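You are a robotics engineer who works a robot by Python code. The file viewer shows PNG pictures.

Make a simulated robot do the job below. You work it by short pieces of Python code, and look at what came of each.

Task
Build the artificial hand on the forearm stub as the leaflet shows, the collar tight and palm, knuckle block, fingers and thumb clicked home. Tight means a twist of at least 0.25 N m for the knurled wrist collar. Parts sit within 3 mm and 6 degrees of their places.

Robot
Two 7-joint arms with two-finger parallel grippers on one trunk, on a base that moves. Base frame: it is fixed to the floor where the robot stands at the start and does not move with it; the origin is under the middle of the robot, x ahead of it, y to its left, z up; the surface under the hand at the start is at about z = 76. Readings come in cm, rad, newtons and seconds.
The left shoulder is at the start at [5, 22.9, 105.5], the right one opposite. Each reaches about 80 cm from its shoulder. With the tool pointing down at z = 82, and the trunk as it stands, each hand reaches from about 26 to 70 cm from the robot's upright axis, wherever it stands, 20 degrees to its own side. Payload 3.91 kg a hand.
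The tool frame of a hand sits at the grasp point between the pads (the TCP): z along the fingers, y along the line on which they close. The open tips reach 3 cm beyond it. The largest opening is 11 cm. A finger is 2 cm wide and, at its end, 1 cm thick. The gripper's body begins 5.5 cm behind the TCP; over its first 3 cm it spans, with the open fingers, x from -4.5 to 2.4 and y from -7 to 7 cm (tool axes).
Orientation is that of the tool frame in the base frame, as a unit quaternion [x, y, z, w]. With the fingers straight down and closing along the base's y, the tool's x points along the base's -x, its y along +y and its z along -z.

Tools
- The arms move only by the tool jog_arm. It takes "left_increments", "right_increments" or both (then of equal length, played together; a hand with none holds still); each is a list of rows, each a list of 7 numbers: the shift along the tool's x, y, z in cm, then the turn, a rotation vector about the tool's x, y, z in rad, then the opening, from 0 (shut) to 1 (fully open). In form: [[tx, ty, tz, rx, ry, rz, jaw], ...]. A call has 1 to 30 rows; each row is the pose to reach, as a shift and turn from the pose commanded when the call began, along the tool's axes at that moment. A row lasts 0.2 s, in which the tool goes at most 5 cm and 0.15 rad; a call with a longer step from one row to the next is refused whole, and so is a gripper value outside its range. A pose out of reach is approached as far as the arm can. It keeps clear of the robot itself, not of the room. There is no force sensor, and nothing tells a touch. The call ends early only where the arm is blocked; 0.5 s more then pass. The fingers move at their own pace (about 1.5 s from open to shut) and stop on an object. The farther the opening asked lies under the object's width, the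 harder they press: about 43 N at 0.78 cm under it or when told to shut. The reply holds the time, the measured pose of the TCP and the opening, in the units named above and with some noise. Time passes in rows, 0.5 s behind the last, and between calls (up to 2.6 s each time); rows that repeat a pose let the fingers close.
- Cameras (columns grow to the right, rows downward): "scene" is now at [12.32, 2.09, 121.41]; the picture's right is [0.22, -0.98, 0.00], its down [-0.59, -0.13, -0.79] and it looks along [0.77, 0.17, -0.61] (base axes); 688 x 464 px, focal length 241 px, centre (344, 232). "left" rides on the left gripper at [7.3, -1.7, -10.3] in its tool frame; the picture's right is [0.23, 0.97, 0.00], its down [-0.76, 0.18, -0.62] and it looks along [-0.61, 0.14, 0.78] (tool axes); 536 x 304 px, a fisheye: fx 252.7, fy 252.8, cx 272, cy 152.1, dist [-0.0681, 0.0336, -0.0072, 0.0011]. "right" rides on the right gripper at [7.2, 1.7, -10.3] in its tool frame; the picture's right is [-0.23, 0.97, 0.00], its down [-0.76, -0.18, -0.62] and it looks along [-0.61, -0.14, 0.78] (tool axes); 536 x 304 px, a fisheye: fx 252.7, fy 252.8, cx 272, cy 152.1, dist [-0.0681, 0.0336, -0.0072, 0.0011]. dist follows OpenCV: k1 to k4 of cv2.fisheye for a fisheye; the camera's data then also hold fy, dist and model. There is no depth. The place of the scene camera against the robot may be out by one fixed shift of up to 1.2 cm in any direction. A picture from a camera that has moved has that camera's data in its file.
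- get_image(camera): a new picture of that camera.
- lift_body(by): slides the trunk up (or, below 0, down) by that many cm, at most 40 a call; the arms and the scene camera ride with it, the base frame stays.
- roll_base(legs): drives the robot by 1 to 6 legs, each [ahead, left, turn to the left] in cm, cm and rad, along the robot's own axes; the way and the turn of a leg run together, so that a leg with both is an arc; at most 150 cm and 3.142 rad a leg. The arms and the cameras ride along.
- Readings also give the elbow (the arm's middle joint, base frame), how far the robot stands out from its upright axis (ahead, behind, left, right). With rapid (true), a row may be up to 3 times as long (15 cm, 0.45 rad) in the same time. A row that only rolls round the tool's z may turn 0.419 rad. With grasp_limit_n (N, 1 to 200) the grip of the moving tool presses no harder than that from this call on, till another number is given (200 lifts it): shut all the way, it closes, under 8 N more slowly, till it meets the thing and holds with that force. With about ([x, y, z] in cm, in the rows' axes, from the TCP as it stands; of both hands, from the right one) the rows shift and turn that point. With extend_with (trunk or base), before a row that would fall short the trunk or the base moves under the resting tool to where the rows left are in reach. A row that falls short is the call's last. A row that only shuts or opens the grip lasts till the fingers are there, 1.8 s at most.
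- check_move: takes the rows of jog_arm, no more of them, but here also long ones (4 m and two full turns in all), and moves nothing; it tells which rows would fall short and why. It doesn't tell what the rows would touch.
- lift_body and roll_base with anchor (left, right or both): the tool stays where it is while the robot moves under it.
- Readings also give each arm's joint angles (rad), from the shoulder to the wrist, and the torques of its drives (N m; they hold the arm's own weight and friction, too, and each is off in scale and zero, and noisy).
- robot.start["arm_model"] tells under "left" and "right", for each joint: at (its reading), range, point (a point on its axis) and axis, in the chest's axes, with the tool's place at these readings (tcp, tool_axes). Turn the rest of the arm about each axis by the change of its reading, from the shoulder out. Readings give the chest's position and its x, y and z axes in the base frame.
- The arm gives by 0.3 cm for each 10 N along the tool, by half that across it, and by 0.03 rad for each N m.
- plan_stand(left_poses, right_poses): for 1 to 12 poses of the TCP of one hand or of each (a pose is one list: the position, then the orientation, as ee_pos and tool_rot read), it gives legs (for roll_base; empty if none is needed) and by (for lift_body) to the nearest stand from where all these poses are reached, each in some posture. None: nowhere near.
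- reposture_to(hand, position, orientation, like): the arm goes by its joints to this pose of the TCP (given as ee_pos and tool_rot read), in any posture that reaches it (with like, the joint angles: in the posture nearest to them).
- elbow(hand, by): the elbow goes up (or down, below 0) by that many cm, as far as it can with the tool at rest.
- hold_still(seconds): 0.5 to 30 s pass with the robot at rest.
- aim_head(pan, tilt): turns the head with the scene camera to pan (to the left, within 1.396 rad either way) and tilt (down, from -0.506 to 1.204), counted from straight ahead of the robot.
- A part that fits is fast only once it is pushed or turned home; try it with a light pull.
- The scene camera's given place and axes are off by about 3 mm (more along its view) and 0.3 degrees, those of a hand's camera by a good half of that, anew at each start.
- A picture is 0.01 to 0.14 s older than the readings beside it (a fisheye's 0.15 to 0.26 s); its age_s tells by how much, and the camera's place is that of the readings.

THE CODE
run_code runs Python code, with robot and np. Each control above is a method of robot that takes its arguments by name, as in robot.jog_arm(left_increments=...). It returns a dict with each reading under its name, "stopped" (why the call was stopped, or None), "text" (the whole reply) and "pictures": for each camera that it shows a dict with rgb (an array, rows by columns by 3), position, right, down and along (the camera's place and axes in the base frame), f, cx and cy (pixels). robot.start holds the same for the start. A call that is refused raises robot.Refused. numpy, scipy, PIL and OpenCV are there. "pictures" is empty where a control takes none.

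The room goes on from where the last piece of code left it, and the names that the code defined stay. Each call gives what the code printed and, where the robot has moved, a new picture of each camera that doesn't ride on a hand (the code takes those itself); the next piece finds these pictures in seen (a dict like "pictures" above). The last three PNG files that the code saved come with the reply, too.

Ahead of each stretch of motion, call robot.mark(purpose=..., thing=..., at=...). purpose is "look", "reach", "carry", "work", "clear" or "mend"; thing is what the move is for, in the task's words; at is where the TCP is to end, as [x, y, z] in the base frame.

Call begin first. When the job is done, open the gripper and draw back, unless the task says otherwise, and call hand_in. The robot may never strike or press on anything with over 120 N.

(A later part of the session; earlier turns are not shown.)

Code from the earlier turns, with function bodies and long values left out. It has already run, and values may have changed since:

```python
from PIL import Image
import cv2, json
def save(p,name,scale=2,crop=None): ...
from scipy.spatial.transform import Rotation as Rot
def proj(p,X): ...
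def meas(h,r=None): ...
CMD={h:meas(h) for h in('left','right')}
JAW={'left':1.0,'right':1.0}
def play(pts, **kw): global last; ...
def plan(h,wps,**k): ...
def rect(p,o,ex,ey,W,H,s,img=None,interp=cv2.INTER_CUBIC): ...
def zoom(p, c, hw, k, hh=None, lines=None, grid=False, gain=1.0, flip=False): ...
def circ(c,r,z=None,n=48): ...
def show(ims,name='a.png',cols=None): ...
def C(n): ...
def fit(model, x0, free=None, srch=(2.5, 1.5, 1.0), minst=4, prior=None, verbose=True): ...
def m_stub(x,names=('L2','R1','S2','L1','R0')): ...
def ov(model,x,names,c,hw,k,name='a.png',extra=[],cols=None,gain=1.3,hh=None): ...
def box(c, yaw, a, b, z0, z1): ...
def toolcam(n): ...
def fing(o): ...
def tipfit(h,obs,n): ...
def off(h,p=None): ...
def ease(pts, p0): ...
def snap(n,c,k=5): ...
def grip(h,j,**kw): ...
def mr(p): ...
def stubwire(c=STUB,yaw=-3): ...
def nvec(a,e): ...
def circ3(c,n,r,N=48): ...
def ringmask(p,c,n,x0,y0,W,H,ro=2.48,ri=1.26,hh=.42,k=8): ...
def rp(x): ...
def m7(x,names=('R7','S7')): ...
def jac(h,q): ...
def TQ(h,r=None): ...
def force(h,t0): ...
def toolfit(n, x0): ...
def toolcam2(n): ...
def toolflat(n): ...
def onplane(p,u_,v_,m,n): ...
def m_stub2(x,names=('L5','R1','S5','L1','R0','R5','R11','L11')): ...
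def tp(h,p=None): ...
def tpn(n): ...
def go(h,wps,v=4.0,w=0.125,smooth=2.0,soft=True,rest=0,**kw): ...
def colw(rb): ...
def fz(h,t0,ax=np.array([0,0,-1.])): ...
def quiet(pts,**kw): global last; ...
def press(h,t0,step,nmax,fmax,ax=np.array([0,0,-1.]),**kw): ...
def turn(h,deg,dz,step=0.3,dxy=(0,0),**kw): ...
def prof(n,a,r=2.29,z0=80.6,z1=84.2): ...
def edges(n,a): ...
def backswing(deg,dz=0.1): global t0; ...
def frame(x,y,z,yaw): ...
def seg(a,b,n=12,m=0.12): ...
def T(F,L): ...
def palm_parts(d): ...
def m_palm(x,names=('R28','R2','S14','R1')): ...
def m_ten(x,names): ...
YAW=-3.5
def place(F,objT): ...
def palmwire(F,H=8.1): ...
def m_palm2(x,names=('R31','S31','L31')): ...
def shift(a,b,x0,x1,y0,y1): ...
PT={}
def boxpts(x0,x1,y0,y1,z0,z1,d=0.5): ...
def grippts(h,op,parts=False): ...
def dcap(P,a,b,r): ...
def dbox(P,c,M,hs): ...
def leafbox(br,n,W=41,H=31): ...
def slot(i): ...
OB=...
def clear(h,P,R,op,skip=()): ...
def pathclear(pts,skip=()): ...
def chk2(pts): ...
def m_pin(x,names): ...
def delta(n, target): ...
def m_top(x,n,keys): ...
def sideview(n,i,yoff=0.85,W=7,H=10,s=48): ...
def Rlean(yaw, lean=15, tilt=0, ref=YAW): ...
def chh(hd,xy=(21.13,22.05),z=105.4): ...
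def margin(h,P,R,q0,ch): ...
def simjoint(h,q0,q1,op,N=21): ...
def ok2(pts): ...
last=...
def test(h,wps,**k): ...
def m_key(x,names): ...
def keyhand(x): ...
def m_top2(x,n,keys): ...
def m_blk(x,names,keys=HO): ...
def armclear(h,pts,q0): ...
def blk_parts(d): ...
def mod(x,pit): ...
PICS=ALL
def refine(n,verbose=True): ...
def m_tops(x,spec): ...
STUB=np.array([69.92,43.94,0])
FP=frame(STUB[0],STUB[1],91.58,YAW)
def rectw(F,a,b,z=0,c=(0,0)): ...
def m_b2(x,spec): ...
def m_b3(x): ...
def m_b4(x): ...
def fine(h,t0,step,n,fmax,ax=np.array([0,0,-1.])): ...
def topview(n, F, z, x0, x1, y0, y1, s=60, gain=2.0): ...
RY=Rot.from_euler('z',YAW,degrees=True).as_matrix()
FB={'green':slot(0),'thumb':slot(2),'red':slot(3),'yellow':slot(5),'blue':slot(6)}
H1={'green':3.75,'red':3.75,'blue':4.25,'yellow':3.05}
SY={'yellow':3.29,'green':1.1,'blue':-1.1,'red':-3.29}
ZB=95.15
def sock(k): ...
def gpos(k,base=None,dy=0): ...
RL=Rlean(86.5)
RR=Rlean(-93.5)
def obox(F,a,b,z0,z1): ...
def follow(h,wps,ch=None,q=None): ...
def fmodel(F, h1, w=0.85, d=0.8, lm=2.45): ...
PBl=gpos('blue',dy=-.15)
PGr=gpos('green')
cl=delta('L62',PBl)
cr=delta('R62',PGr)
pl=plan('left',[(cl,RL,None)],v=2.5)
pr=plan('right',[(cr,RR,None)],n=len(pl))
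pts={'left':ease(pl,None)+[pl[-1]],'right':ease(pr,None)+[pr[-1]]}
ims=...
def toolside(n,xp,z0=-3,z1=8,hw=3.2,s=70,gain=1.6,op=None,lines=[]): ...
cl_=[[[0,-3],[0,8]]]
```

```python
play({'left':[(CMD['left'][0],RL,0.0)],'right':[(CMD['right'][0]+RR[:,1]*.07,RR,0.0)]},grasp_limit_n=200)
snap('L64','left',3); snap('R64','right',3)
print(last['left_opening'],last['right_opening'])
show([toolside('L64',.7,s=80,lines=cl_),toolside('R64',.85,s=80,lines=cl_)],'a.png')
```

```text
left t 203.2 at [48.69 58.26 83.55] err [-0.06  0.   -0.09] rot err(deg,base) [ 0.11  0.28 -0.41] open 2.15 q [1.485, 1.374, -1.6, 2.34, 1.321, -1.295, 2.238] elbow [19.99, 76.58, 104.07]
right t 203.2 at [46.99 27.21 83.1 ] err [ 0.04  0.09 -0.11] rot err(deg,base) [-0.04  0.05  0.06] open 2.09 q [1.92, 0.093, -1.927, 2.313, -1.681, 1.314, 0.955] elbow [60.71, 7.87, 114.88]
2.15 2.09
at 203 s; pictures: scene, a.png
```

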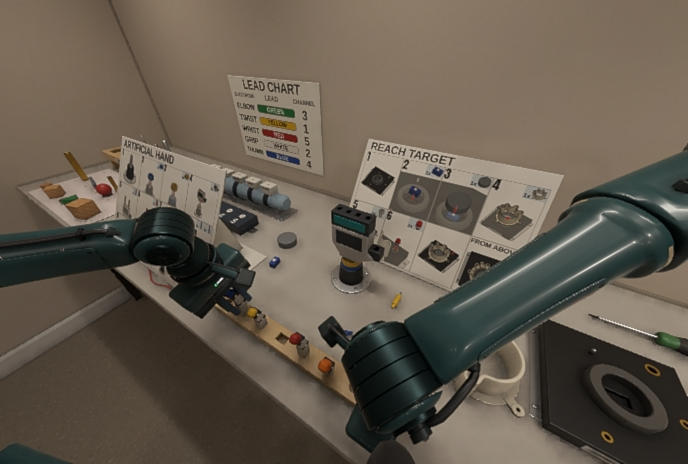

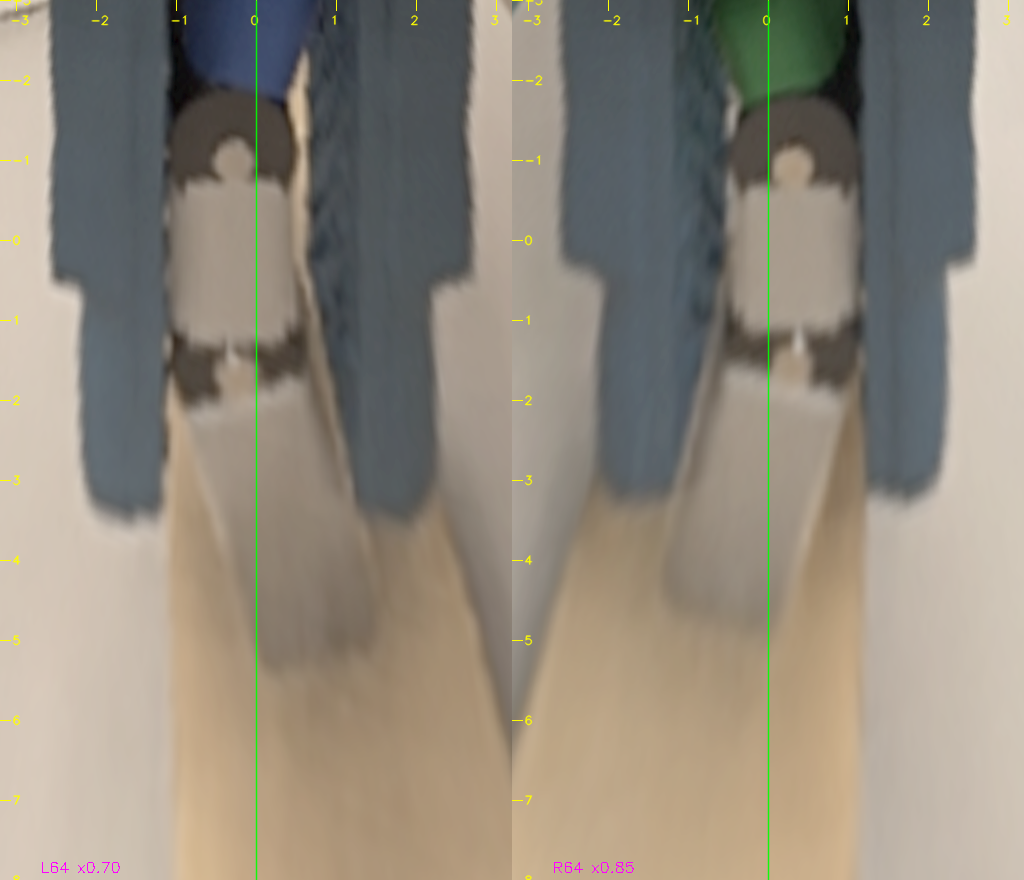

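```python
GZ={'blue':(meas('left')[0].copy(),CMD['left'][0].copy()),'green':(meas('right')[0].copy(),CMD['right'][0].copy())}
robot.mark(purpose='carry',thing='green finger and blue finger',at=gpos('green',sock('green')).tolist())
pl=plan('left',[(CMD['left'][0]+[0,0,4.5],None,None)],v=1.5); pr=plan('right',[(CMD['right'][0]+[0,0,4.5],None,None)],v=1.5)
pts={'left':ease(pl,None),'right':ease(pr,None)}; ok2(pts); play(pts)
snap('S65','scene',3); snap('L65','left'); snap('R65','right')
show([toolside('L65',.7,s=80,lines=cl_),toolside('R65',.85,s=80,lines=cl_)],'a.png')
show([zoom(C(n),(272,110),60,8,hh=60,gain=1.4,grid=True) for n in('L65','R65')],'b.png')
```

```text
7 rows every row is in reach
left t 204.9 at [48.96 58.2  88.1 ] err [ 0.21 -0.06 -0.04] rot err(deg,base) [ 0.04  0.37 -0.42] open 2.14 q [1.569, 1.372, -1.506, 2.342, 1.459, -1.408, 2.22] elbow [20.33, 76.51, 105.05]
right t 204.9 at [46.86 27.19 87.74] err [-0.09  0.07  0.03] rot err(deg,base) [-0.13  0.12  0.13] open 2.09 q [1.998, 0.145, -1.801, 2.321, -1.531, 1.37, 0.887] elbow [59.82, 6.36, 117.36]
at 205 s; pictures: scene, a.png, b.png
```

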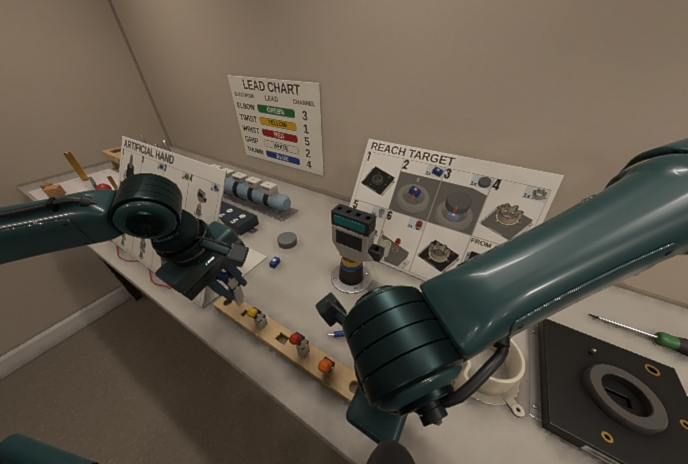

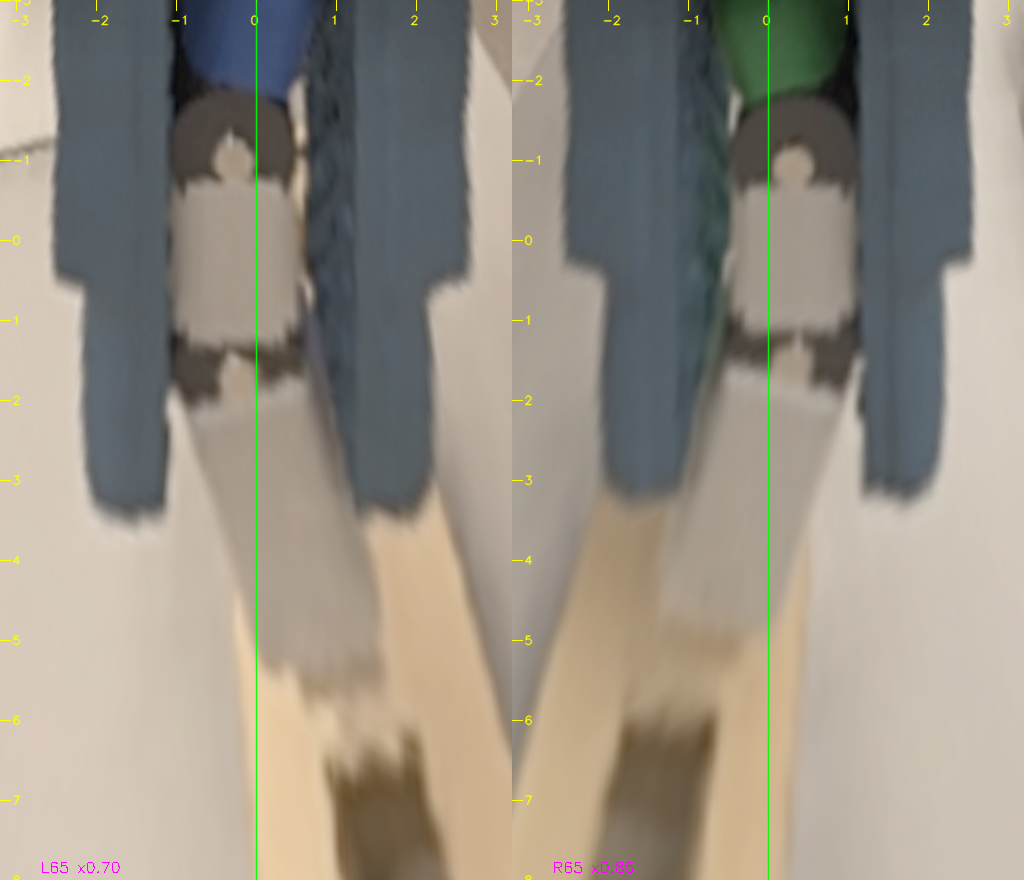

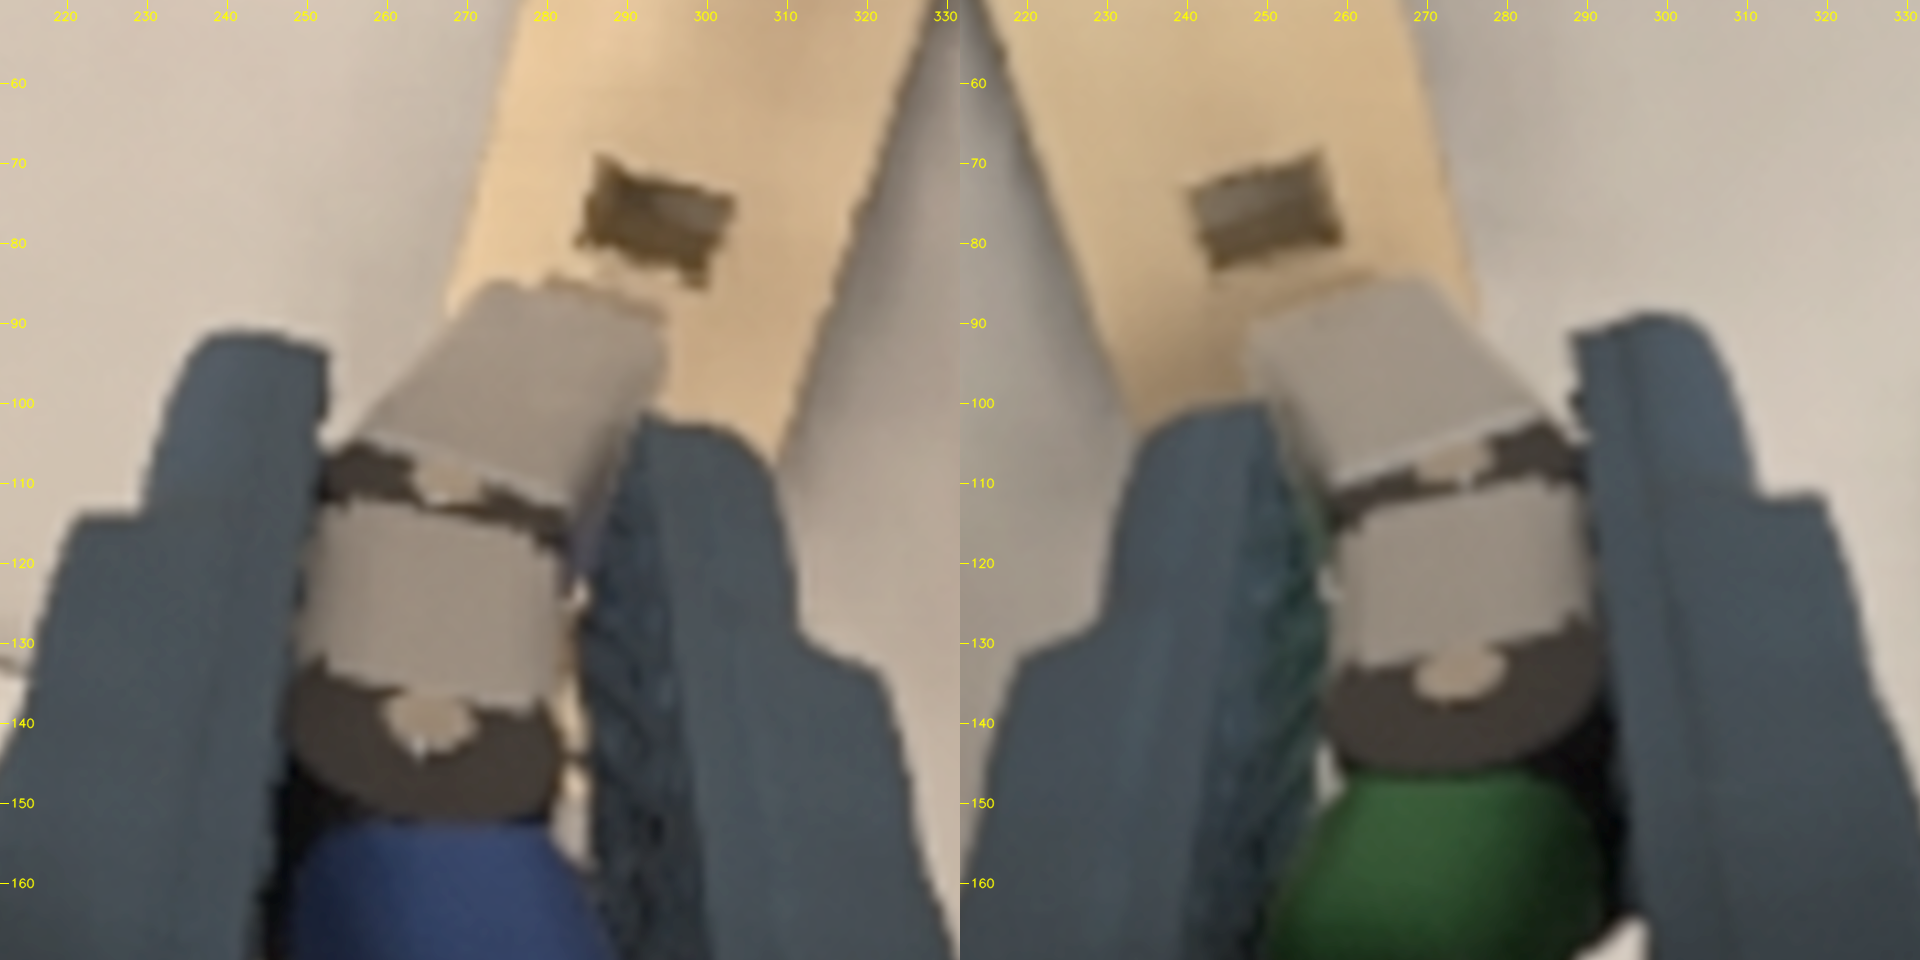

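```python
show([C(n)['rgb'] for n in('L64','L65','R64','R65')],'tmp.png',2)
a=np.array(Image.open('tmp.png')); save(a,'a.png',1.6)
for n in('L62','L63','L64','L65','R62','R63','R64','R65'): print(n,tpn(n)[0])
print(GZ)
```

```text
L62 [46.38 58.28 91.78]
L63 [48.79 58.18 83.61]
L64 [48.81 58.17 83.62]
L65 [48.83 58.06 88.31]
R62 [44.46 27.17 91.23]
R63 [46.58 26.95 83.28]
R64 [46.68 27.13 83.14]
R65 [46.62 27.06 87.91]
{'blue': (array([48.69, 58.26, 83.55]), array([48.75, 58.26, 83.64])), 'green': (array([46.99, 27.21, 83.1 ]), array([46.95, 27.12, 83.21]))}
at 205 s; pictures: tmp.png, a.png
```

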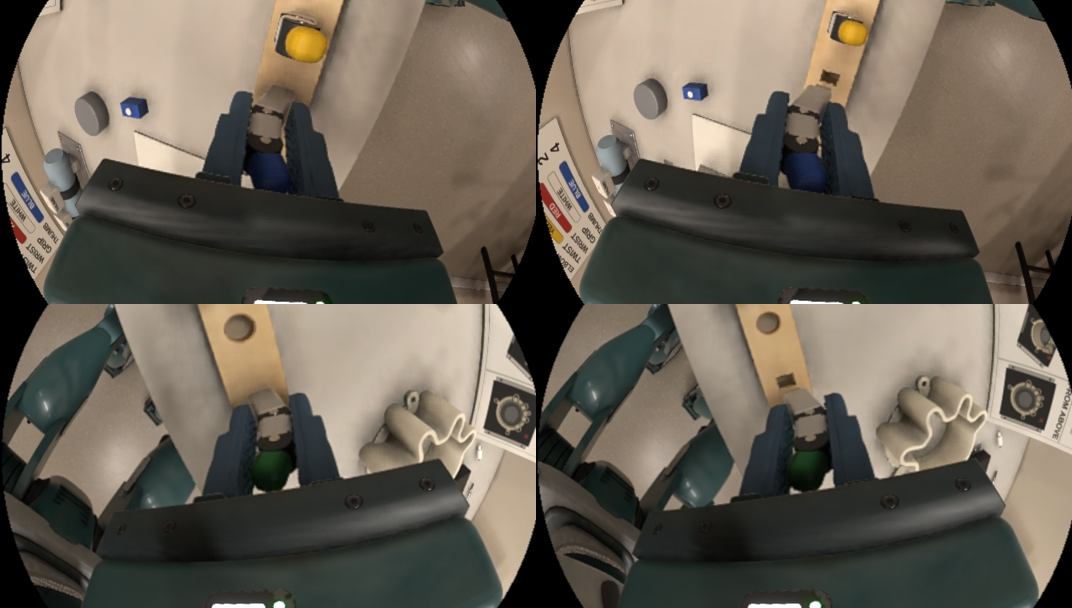

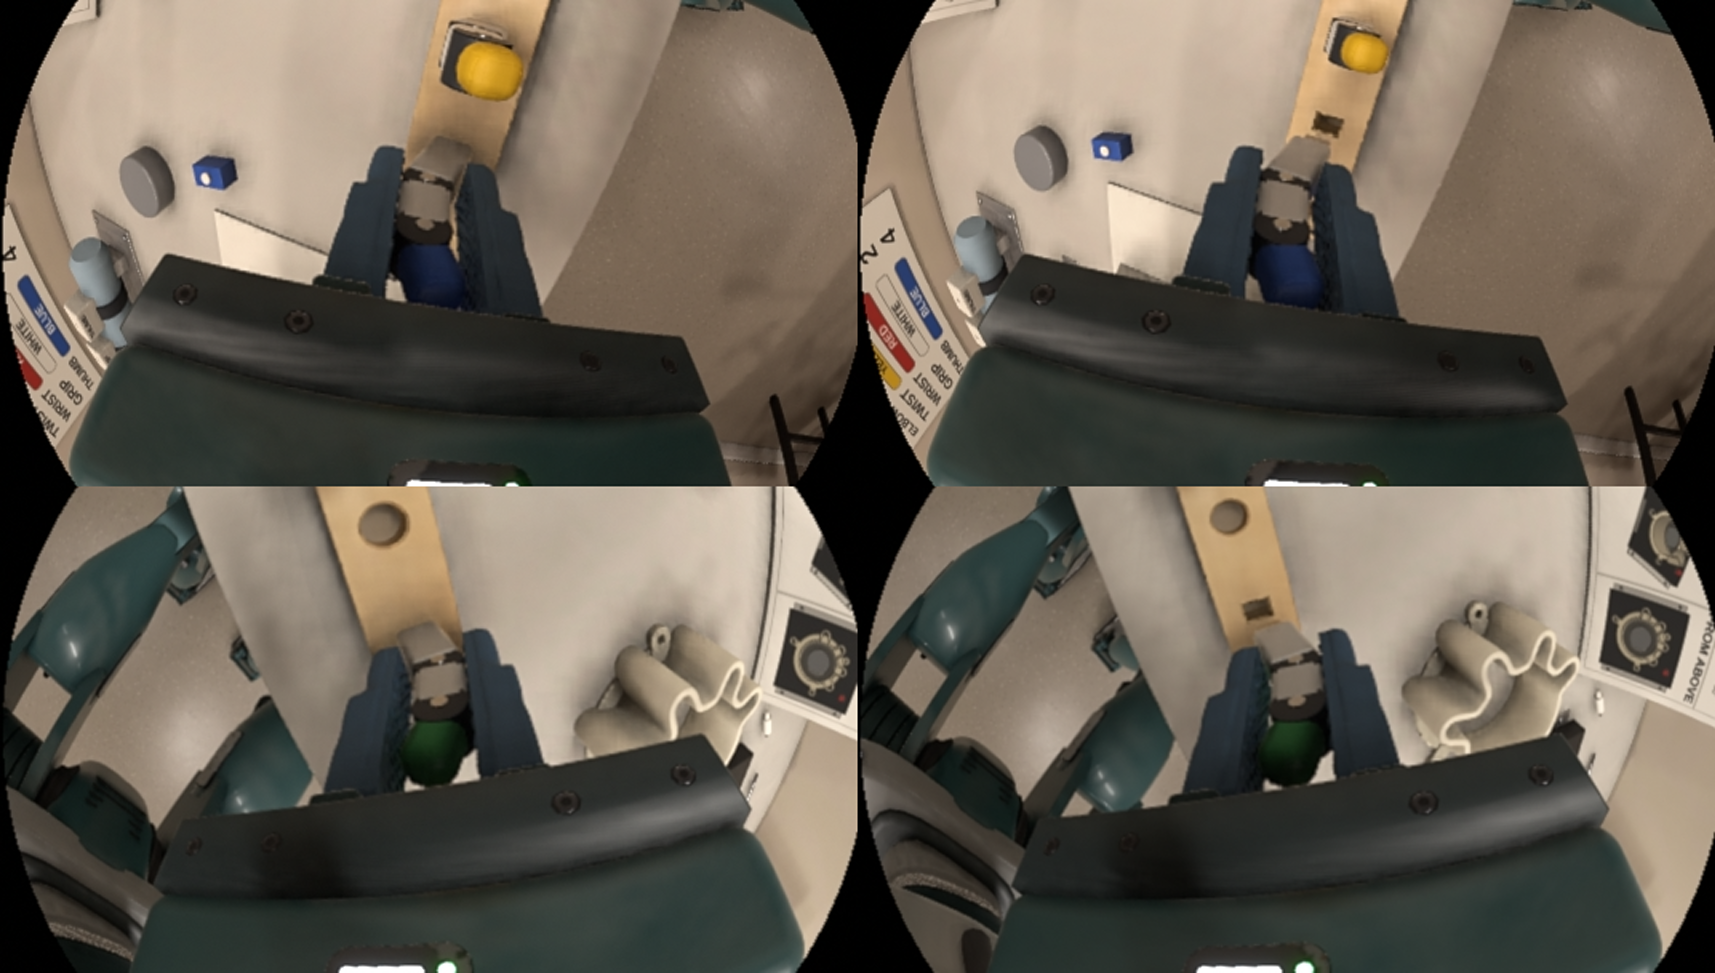

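```python
Fg=frame(*slot(0),YAW); Fb=frame(*slot(6),YAW)
show([topview('R64',Fg,78,-2.5,2.5,-2,7.5,90,1.2),topview('R65',Fg,78,-2.5,2.5,-2,7.5,90,1.2),topview('L64',Fb,78,-2.5,2.5,-7.5,2,90,1.2),topview('L65',Fb,78,-2.5,2.5,-7.5,2,90,1.2)],'a.png',2)
def m_rect(x,names):
    F=frame(*x[:4]); K=[[x[4],x[5],0],[x[4],-x[5],0],[-x[4],-x[5],0],[-x[4],x[5],0]]
    return [(C(n),T(F,seg(K[i],K[(i+1)%4],6,.2))) for n in names for i in range(4)]
xg=fit(lambda x:m_rect(x,['R65']),[*slot(0),YAW,.7,.5],free=[0,1,4,5],srch=(4,2.5,1.5,1))
xb=fit(lambda x:m_rect(x,['L65']),[*(slot(6)+[-.1,0,0]),YAW,.7,.5],free=[0,1,4,5],srch=(4,2.5,1.5,1))
for n in('R63','R64','R65'): fit(lambda x:[(C(n),circ(x[:2],x[2],78.))],[47.65,32.25,.85],srch=(4,2.5,1.5,1))
```

```text
fit [47.287, 26.942, 78.0, -3.5, 0.741, 0.531] n 24 med 0.15
fit [49.385, 58.22, 78.0, -3.5, 0.751, 0.491] n 23 med 0.21
fit [47.538, 32.135, 0.917] n 45 med 0.26
fit [47.539, 32.287, 0.903] n 44 med 0.22
fit [47.565, 32.199, 0.935] n 49 med 0.2
at 205 s; pictures: a.png
```

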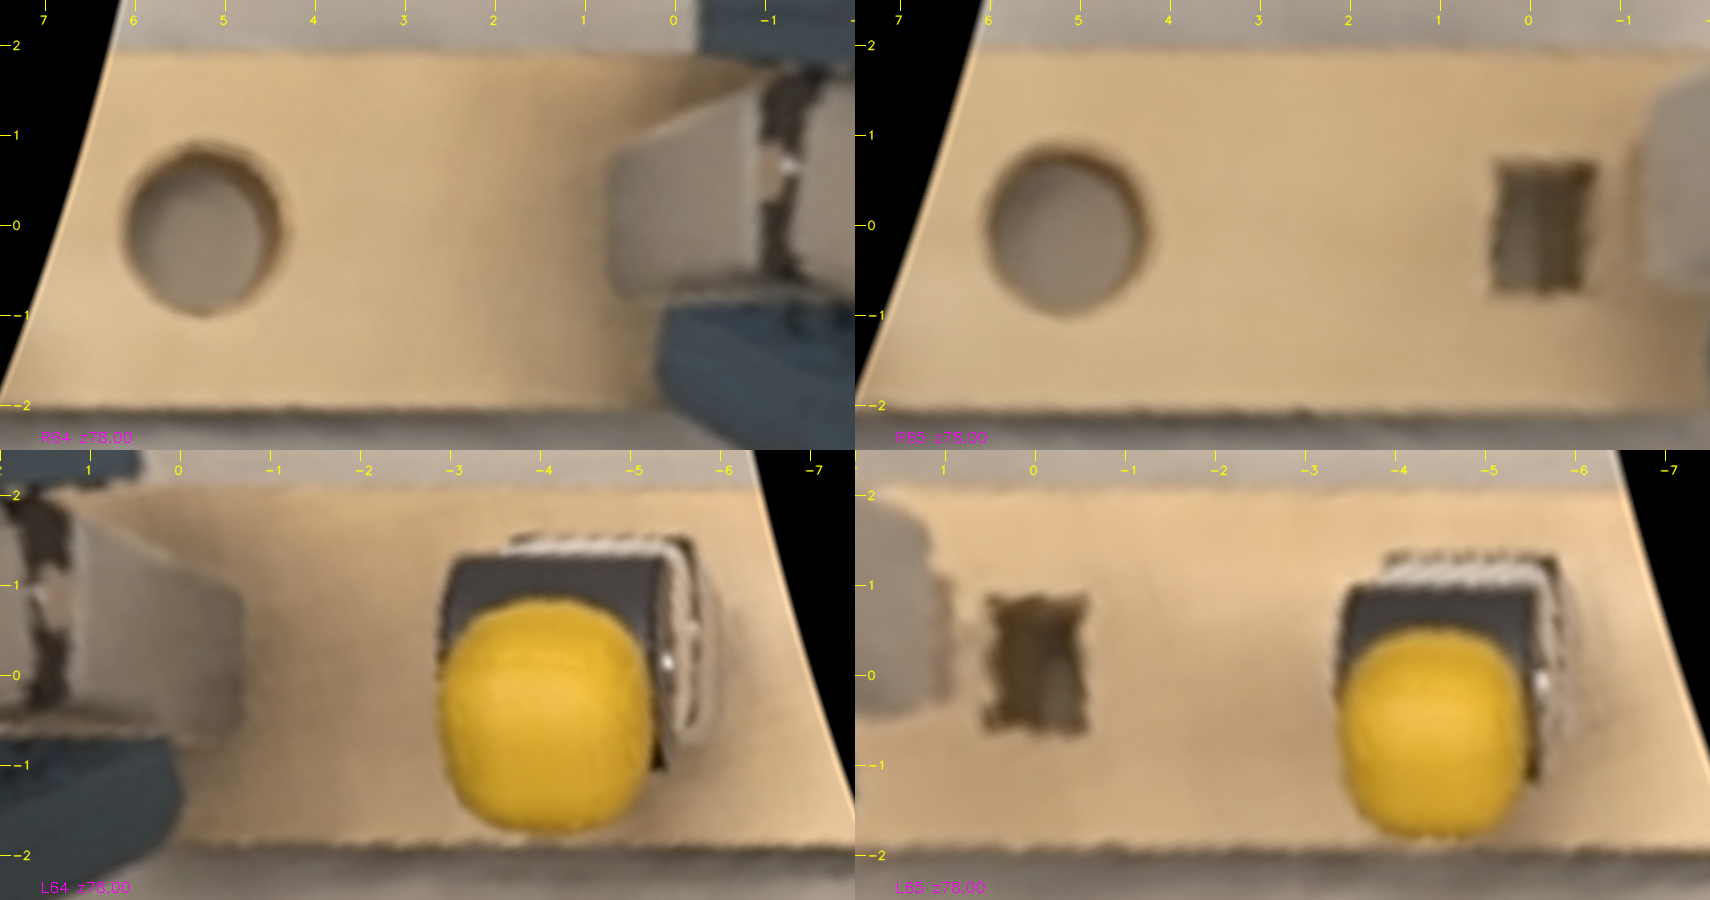

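```python
def intool(n,X,Rw=RY):
    P,R=tpn(n); return R.T@(np.array(X)-P), R.T@Rw
OBJ={}
OBJ['green']=intool('R64',slot(0)+RY@[-.02,-.02,0]); OBJ['blue']=intool('L64',slot(6)+RY@[.1,.02,0])
for k in OBJ: print(k,OBJ[k][0],OBJ[k][1][:,2])
OB.pop('green'); OB.pop('blue')
def tcp_for(k,R,base): return np.array(base)-R@OBJ[k][0]
Ph=tcp_for('green',RR,sock('green')+[0,0,2.5]); print(Ph)
robot.mark(purpose='carry',thing='green finger',at=(Ph-[0,0,2.5]).tolist())
pr=plan('right',[([53,29.5,97],None,None),([64,40,105.5],None,None),(Ph+[-.5,-.5,1.5],None,None),(Ph,None,None)],v=3.2)
pts={'right':ease(pr,None)+[pr[-1]]}
def pegclear(k,pts,ob=None):
    out=[]
    for P,R,j in pts:
        G=P+(OBJ[k][0]+boxpts(-.8,.8,-.8,.8,-1.7,2,.4)@OBJ[k][1].T)@R.T
        d={n:f(G).min() for n,f in OB.items()}; n=min(d,key=d.get); out.append((round(float(d[n]),1),n))
    print(out)
pegclear('green',pts['right']); pathclear(pts); ok2(pts); play(pts)
snap('S66','scene'); snap('R66','right'); refine('R66'); print(tpn('R66')[0],Ph)
save(C('R66'),'a.png',2)
```

```text
green [-0.07 -0.71  5.13] [-0.    0.26 -0.97]
blue [-0.16  0.9   5.58] [ 0.   -0.26 -0.97]
[ 69.35  45.14 102.79]
[(3.2, 'rack'), (4.6, 'rack'), (7.1, 'rack'), (8.4, 'thumb'), (9.9, 'thumb'), (11.3, 'thumb'), (11.5, 'block'), (8.9, 'block'), (6.5, 'block'), (4.7, 'block'), (3.8, 'block'), (2.9, 'block'), (2.0, 'block'), (1.0, 'block'), (0.8, 'block'), (0.7, 'block'), (0.7, 'block')]
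right min (np.float64(4.15), 'block', 15) 
left min (np.float64(3.25), 'yellow', 0) 
hand to hand 8.9 5
17 rows every row is in reach
right t 208.4 at [ 69.28  45.14 102.85] err [-0.07 -0.    0.06] rot err(deg,base) [-0.05  0.04  0.14] open 2.09 q [1.995, -0.223, -1.696, 0.86, -1.374, 1.632, -0.188] elbow [55.74, 16.74, 117.25]
R66 32 feat [ 0.02 -0.04 -0.05] [ 0.04  0.04 -0.01] med 0.05
[ 69.15  45.18 102.81] [ 69.35  45.14 102.79]
at 208 s; pictures: scene, a.png
```

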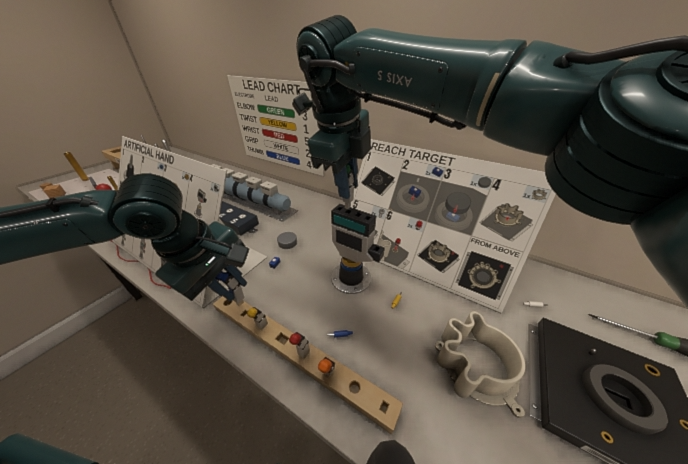

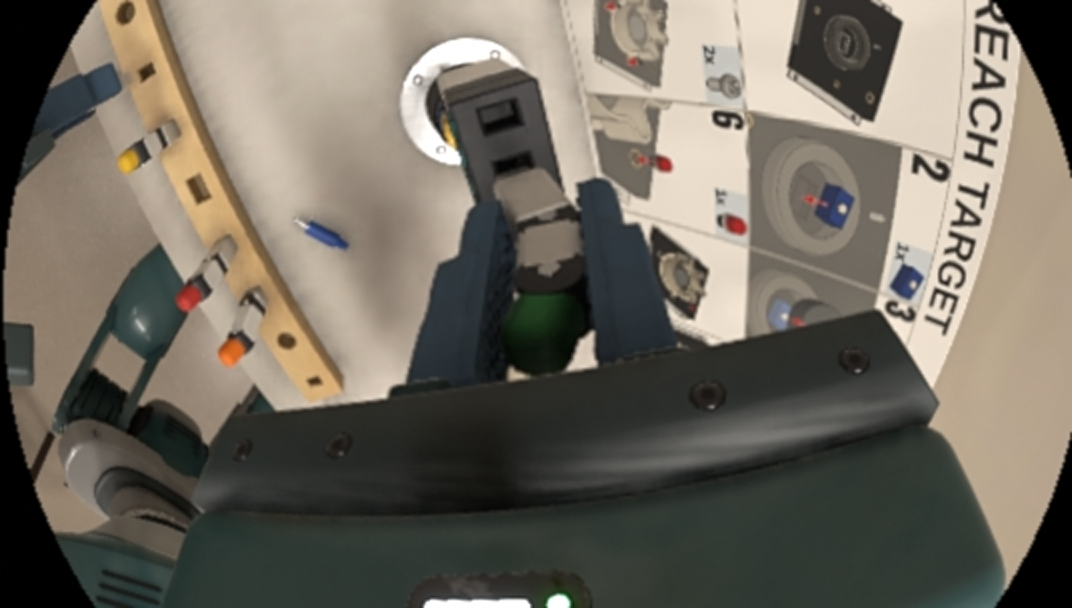

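```python
def pegF(k,n):
    P,R=tpn(n); return (P+R@OBJ[k][0],R@OBJ[k][1])
def peglines(F,pl=1.5,a=.6,b=.45):
    L=[]
    for z,aa,bb,col in((0,.8,.75,(0,255,0)),(-pl,a,b,(255,0,0))):
        L.append((T(F,np.array([[aa,bb,z],[aa,-bb,z],[-aa,-bb,z],[-aa,bb,z],[aa,bb,z]])),col))
    return L
F=pegF('green','R66'); print('peg base local',(F[0]-FP[0])@RY,F[0][2], np.degrees(Rot.from_matrix(F[1]@RY.T).as_rotvec()))
p=C('R66'); c=proj(p,sock('green'))
SL=[(T(frame(*sock(k),YAW),np.array([[.76,.57,0],[.76,-.57,0],[-.76,-.57,0],[-.76,.57,0],[.76,.57,0]])),(0,255,255)) for k in SY]
show([zoom(p,c,45,9,gain=1.8,grid=True),zoom(p,c,45,9,gain=1.8,lines=peglines(F)+SL)],'a.png')
show([topview('R66',FP,z,-2.5,2.5,-1,5.5,110,1.8) for z in(95.15,95.3)],'b.png')
p=C('S66'); c=proj(p,sock('green')+[0,0,1]); show([zoom(p,c,30,12,gain=1.6,grid=True),zoom(p,c,30,12,gain=1.6,lines=peglines(F)+SL)],'c.png')
```

```text
peg base local [-0.21  1.12  6.09] 97.67470398908527 [-0.11  0.01 -0.02]
at 208 s; pictures: a.png, b.png, c.png
```

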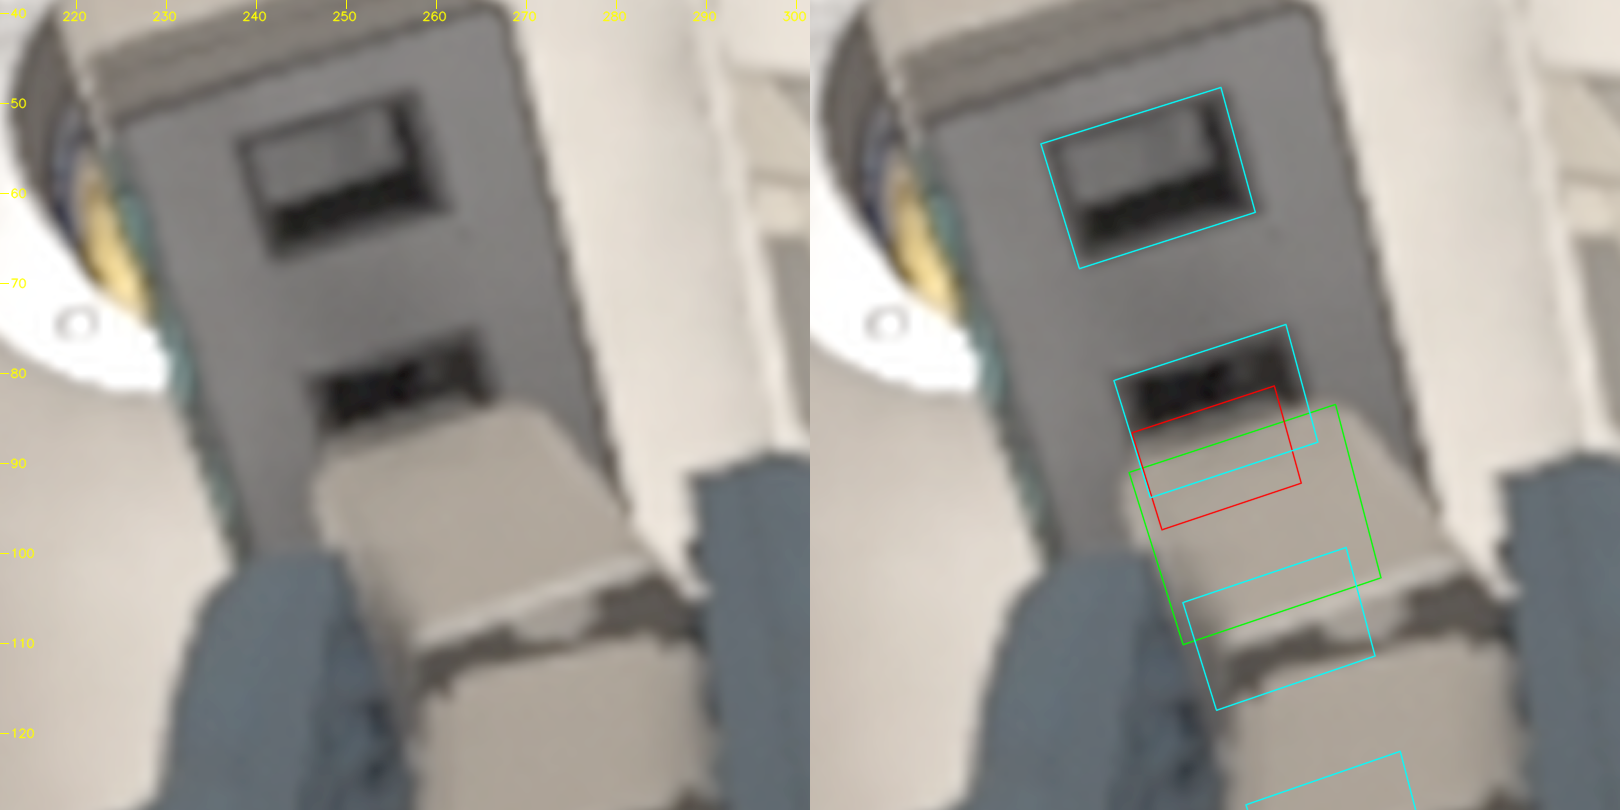

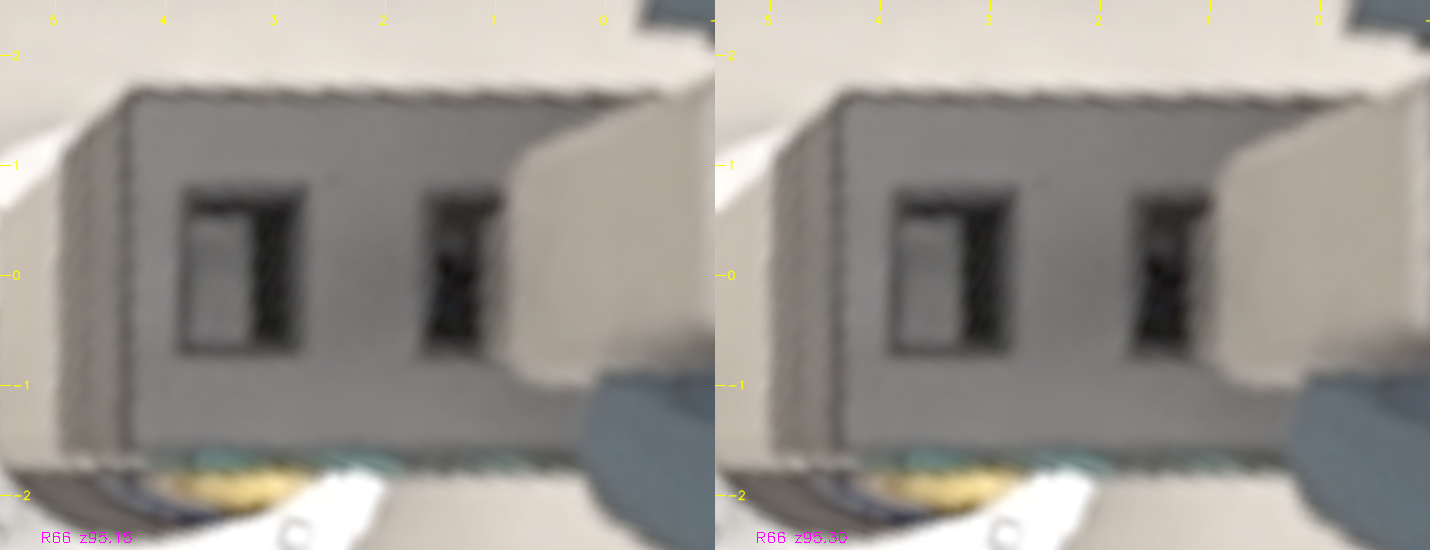

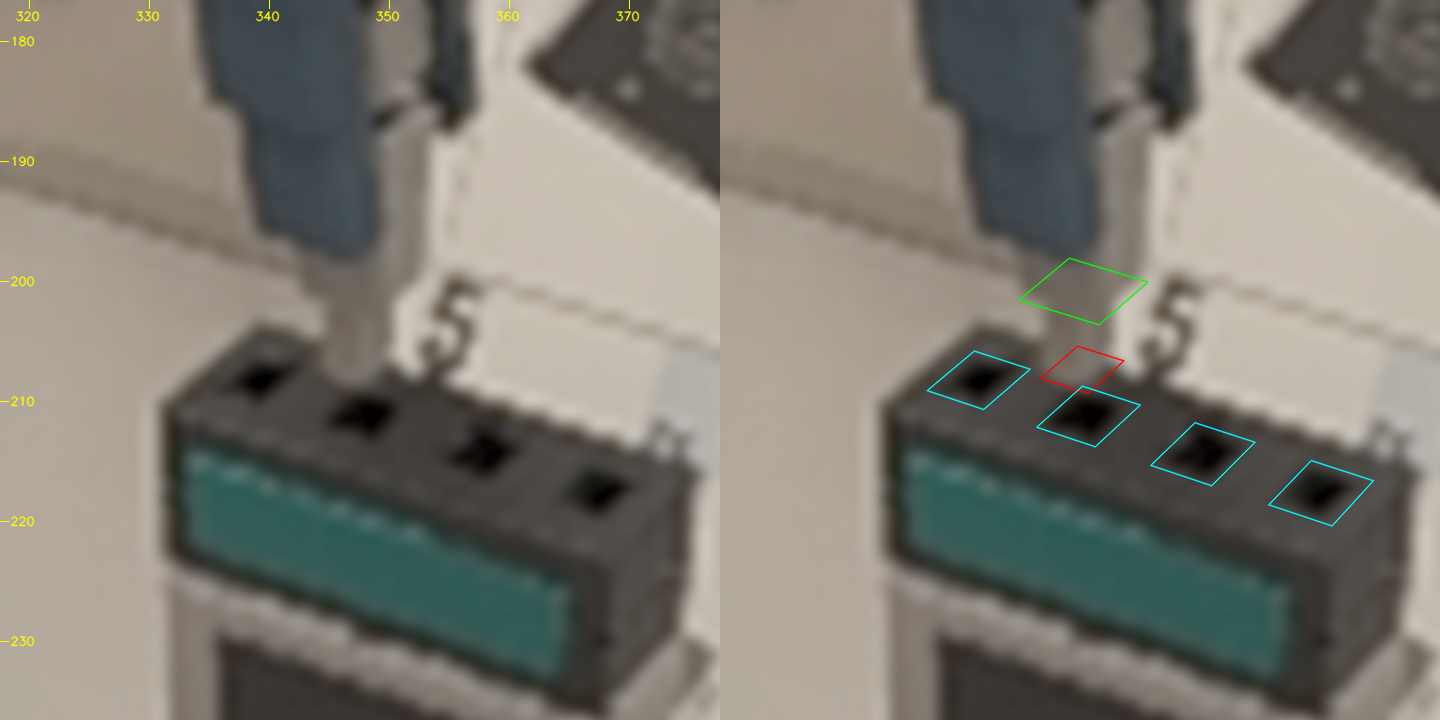

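```python
SX={'yellow':.05,'green':.04,'blue':.01,'red':-.01}
def sock(k): return np.array([STUB[0],STUB[1],ZB])+RY@np.array([SX[k],SY[k],0])
def pegerr(k,n):
    F=pegF(k,n); e=(F[0]-sock(k))@RY; print(n,'peg base - socket',np.round(e,2)); return e
def pegto(k,n,hgt): return CMD[PICS[n][1]][0]+sock(k)+[0,0,hgt]-pegF(k,n)[0]
go('right',[(pegto('green','R66',1.8),None,None)],v=1,rest=1)
snap('R67','right'); refine('R67'); snap('S67','scene'); pegerr('green','R67'); t0=TQ('right')
def pegshow(k,n,s,name='a.png'):
    F=pegF(k,n); SL=[(T(frame(*sock(q),YAW),np.array([[.76,.57,0],[.76,-.57,0],[-.76,-.57,0],[-.76,.57,0],[.76,.57,0]])),(0,255,255)) for q in [k]]
    p=C(n); c=proj(p,sock(k)); ims=[zoom(p,c,36,8,gain=1.8,grid=True),zoom(p,c,36,8,gain=1.8,lines=peglines(F)+SL)]
    p=C(s); c=proj(p,sock(k)+[0,0,1]); ims+=[zoom(p,c,24,12,gain=1.6,grid=True),zoom(p,c,24,12,gain=1.6,lines=peglines(F)+SL)]
    show(ims,name,2)
pegshow('green','R67','S67')
```

```text
right t 209.7 at [ 69.54  45.15 101.93] err [-0.06  0.04 -0.13] rot err(deg,base) [-0.13  0.12  0.13] open 2.09 q [1.981, -0.218, -1.703, 0.869, -1.381, 1.62, -0.185] elbow [56.12, 16.97, 116.66]
R67 31 feat [-0.03  0.04 -0.04] [0.04 0.01 0.03] med 0.05
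R67 peg base - socket [0.02 0.02 1.78]
at 210 s; pictures: scene, a.png
```

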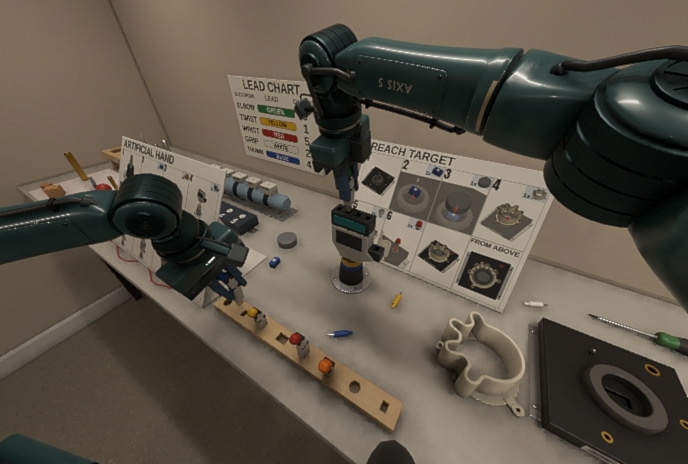

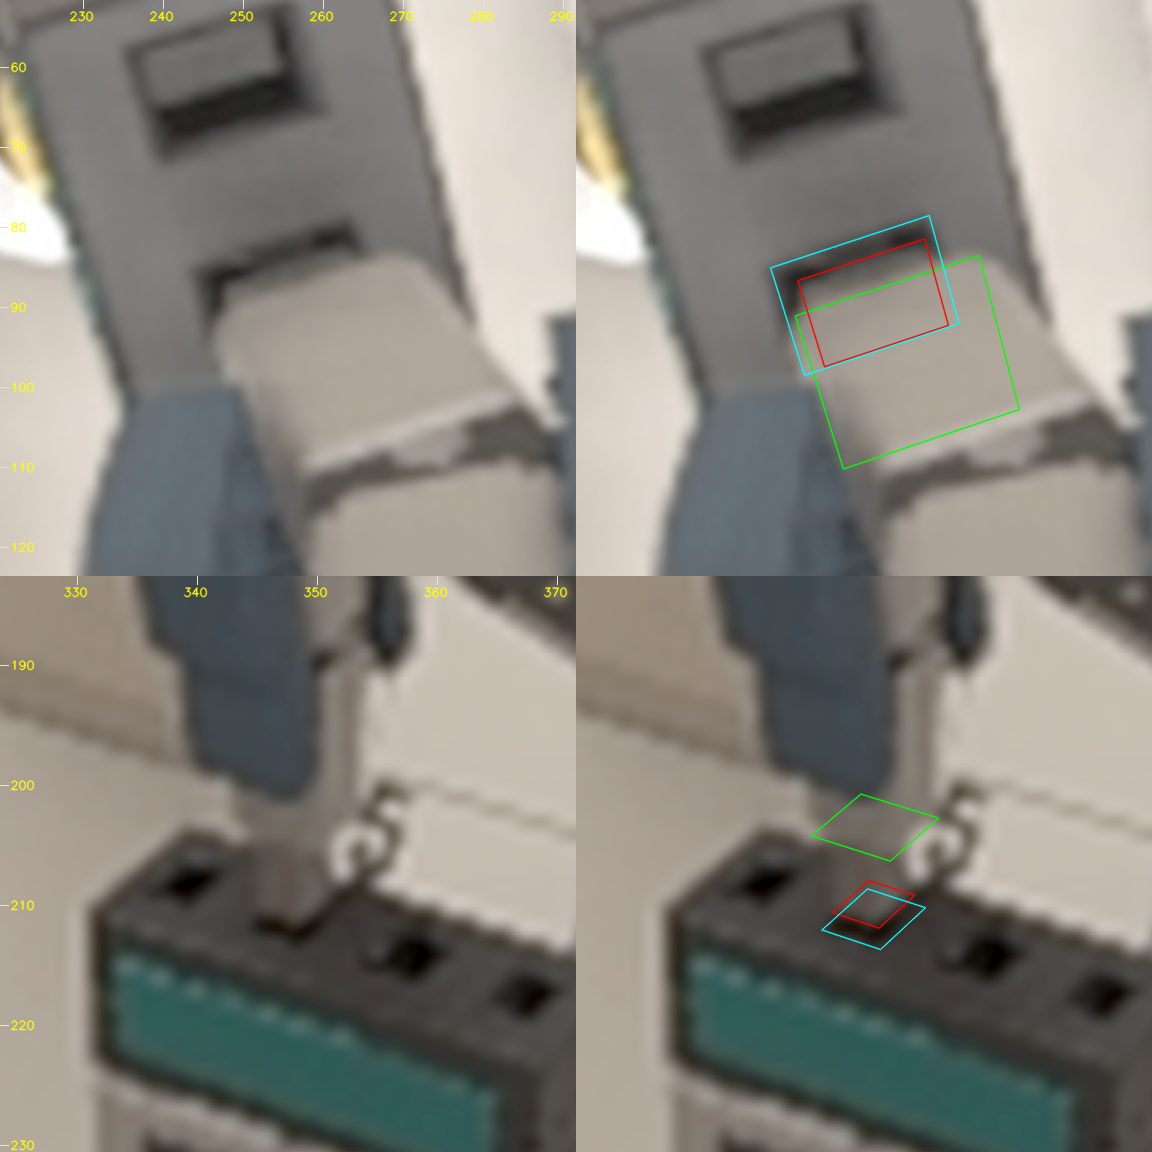

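```python
robot.mark(purpose='work',thing='green finger',at=(CMD['right'][0]-[0,0,1.8]).tolist())
def push(h,k,steps,t0,fmax=12):
    for s in steps:
        P,R=CMD[h]; n=max(1,int(np.ceil(abs(s)/.45))); quiet({h:[(P+np.array([0,0,-s])*(i+1)/n,R,JAW[h]) for i in range(n)]})
        f,F=fz(h,t0); snap('tmp',h,2); refine('tmp',False); e=(pegF(k,'tmp')[0]-sock(k))@RY
        print('cmd',round(CMD[h][0][2],2),'meas',meas(h)[0],'peg',np.round(e,2),'F',round(f,1),F[:2],'open',last[h+'_opening'])
        if f>fmax or last['stopped']: break
    return f
push('right','green',[.8,.8],t0)
snap('R68','right'); refine('R68'); snap('S68','scene'); pegshow('green','R68','S68')
```

```text
cmd 101.26 meas [ 69.48  45.09 101.34] peg [ 0.   -0.03  1.19] F 3.1 [0.34 0.41] open 2.09
cmd 100.46 meas [ 69.47  45.07 100.82] peg [-0.03 -0.07  0.63] F 10.6 [ 0.1  -0.79] open 2.09
R68 32 feat [ 0.06  0.01 -0.1 ] [-0.09 -0.01 -0.09] med 0.04
at 211 s; pictures: scene, a.png
```

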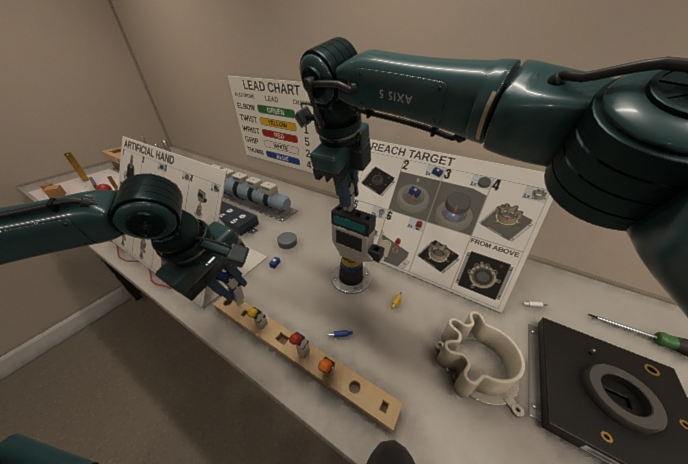

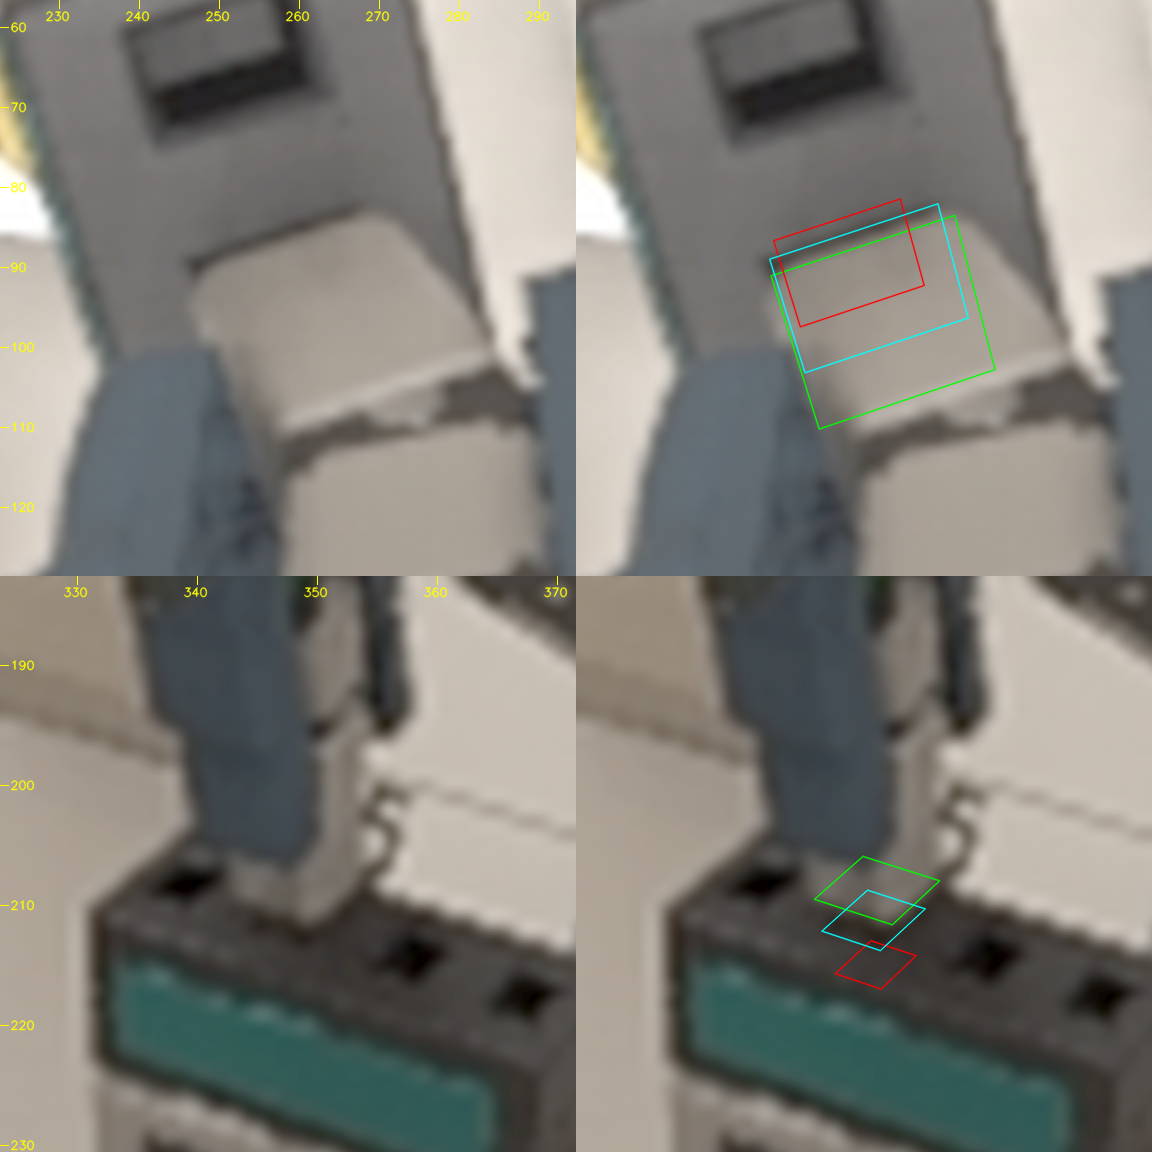

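```python
push('right','green',[.4,.4,.3,.3],t0,fmax=24)
snap('R69','right'); refine('R69'); snap('S69','scene'); pegshow('green','R69','S69')
```

```text
cmd 100.06 meas [ 69.51  45.15 100.44] peg [-0.01 -0.05  0.37] F 9.4 [0.99 1.06] open 2.09
cmd 99.66 meas [ 69.43  45.07 100.37] peg [-0.02 -0.06  0.12] F 17.5 [ 1.88 -0.37] open 2.09
cmd 99.36 meas [ 69.41  45.07 100.36] peg [ 0.   -0.05  0.01] F 25.1 [ 2.3  -0.86] open 2.09
R69 33 feat [-0.02 -0.07 -0.  ] [-0.2  -0.02 -0.17] med 0.06
at 213 s; pictures: scene, a.png
```

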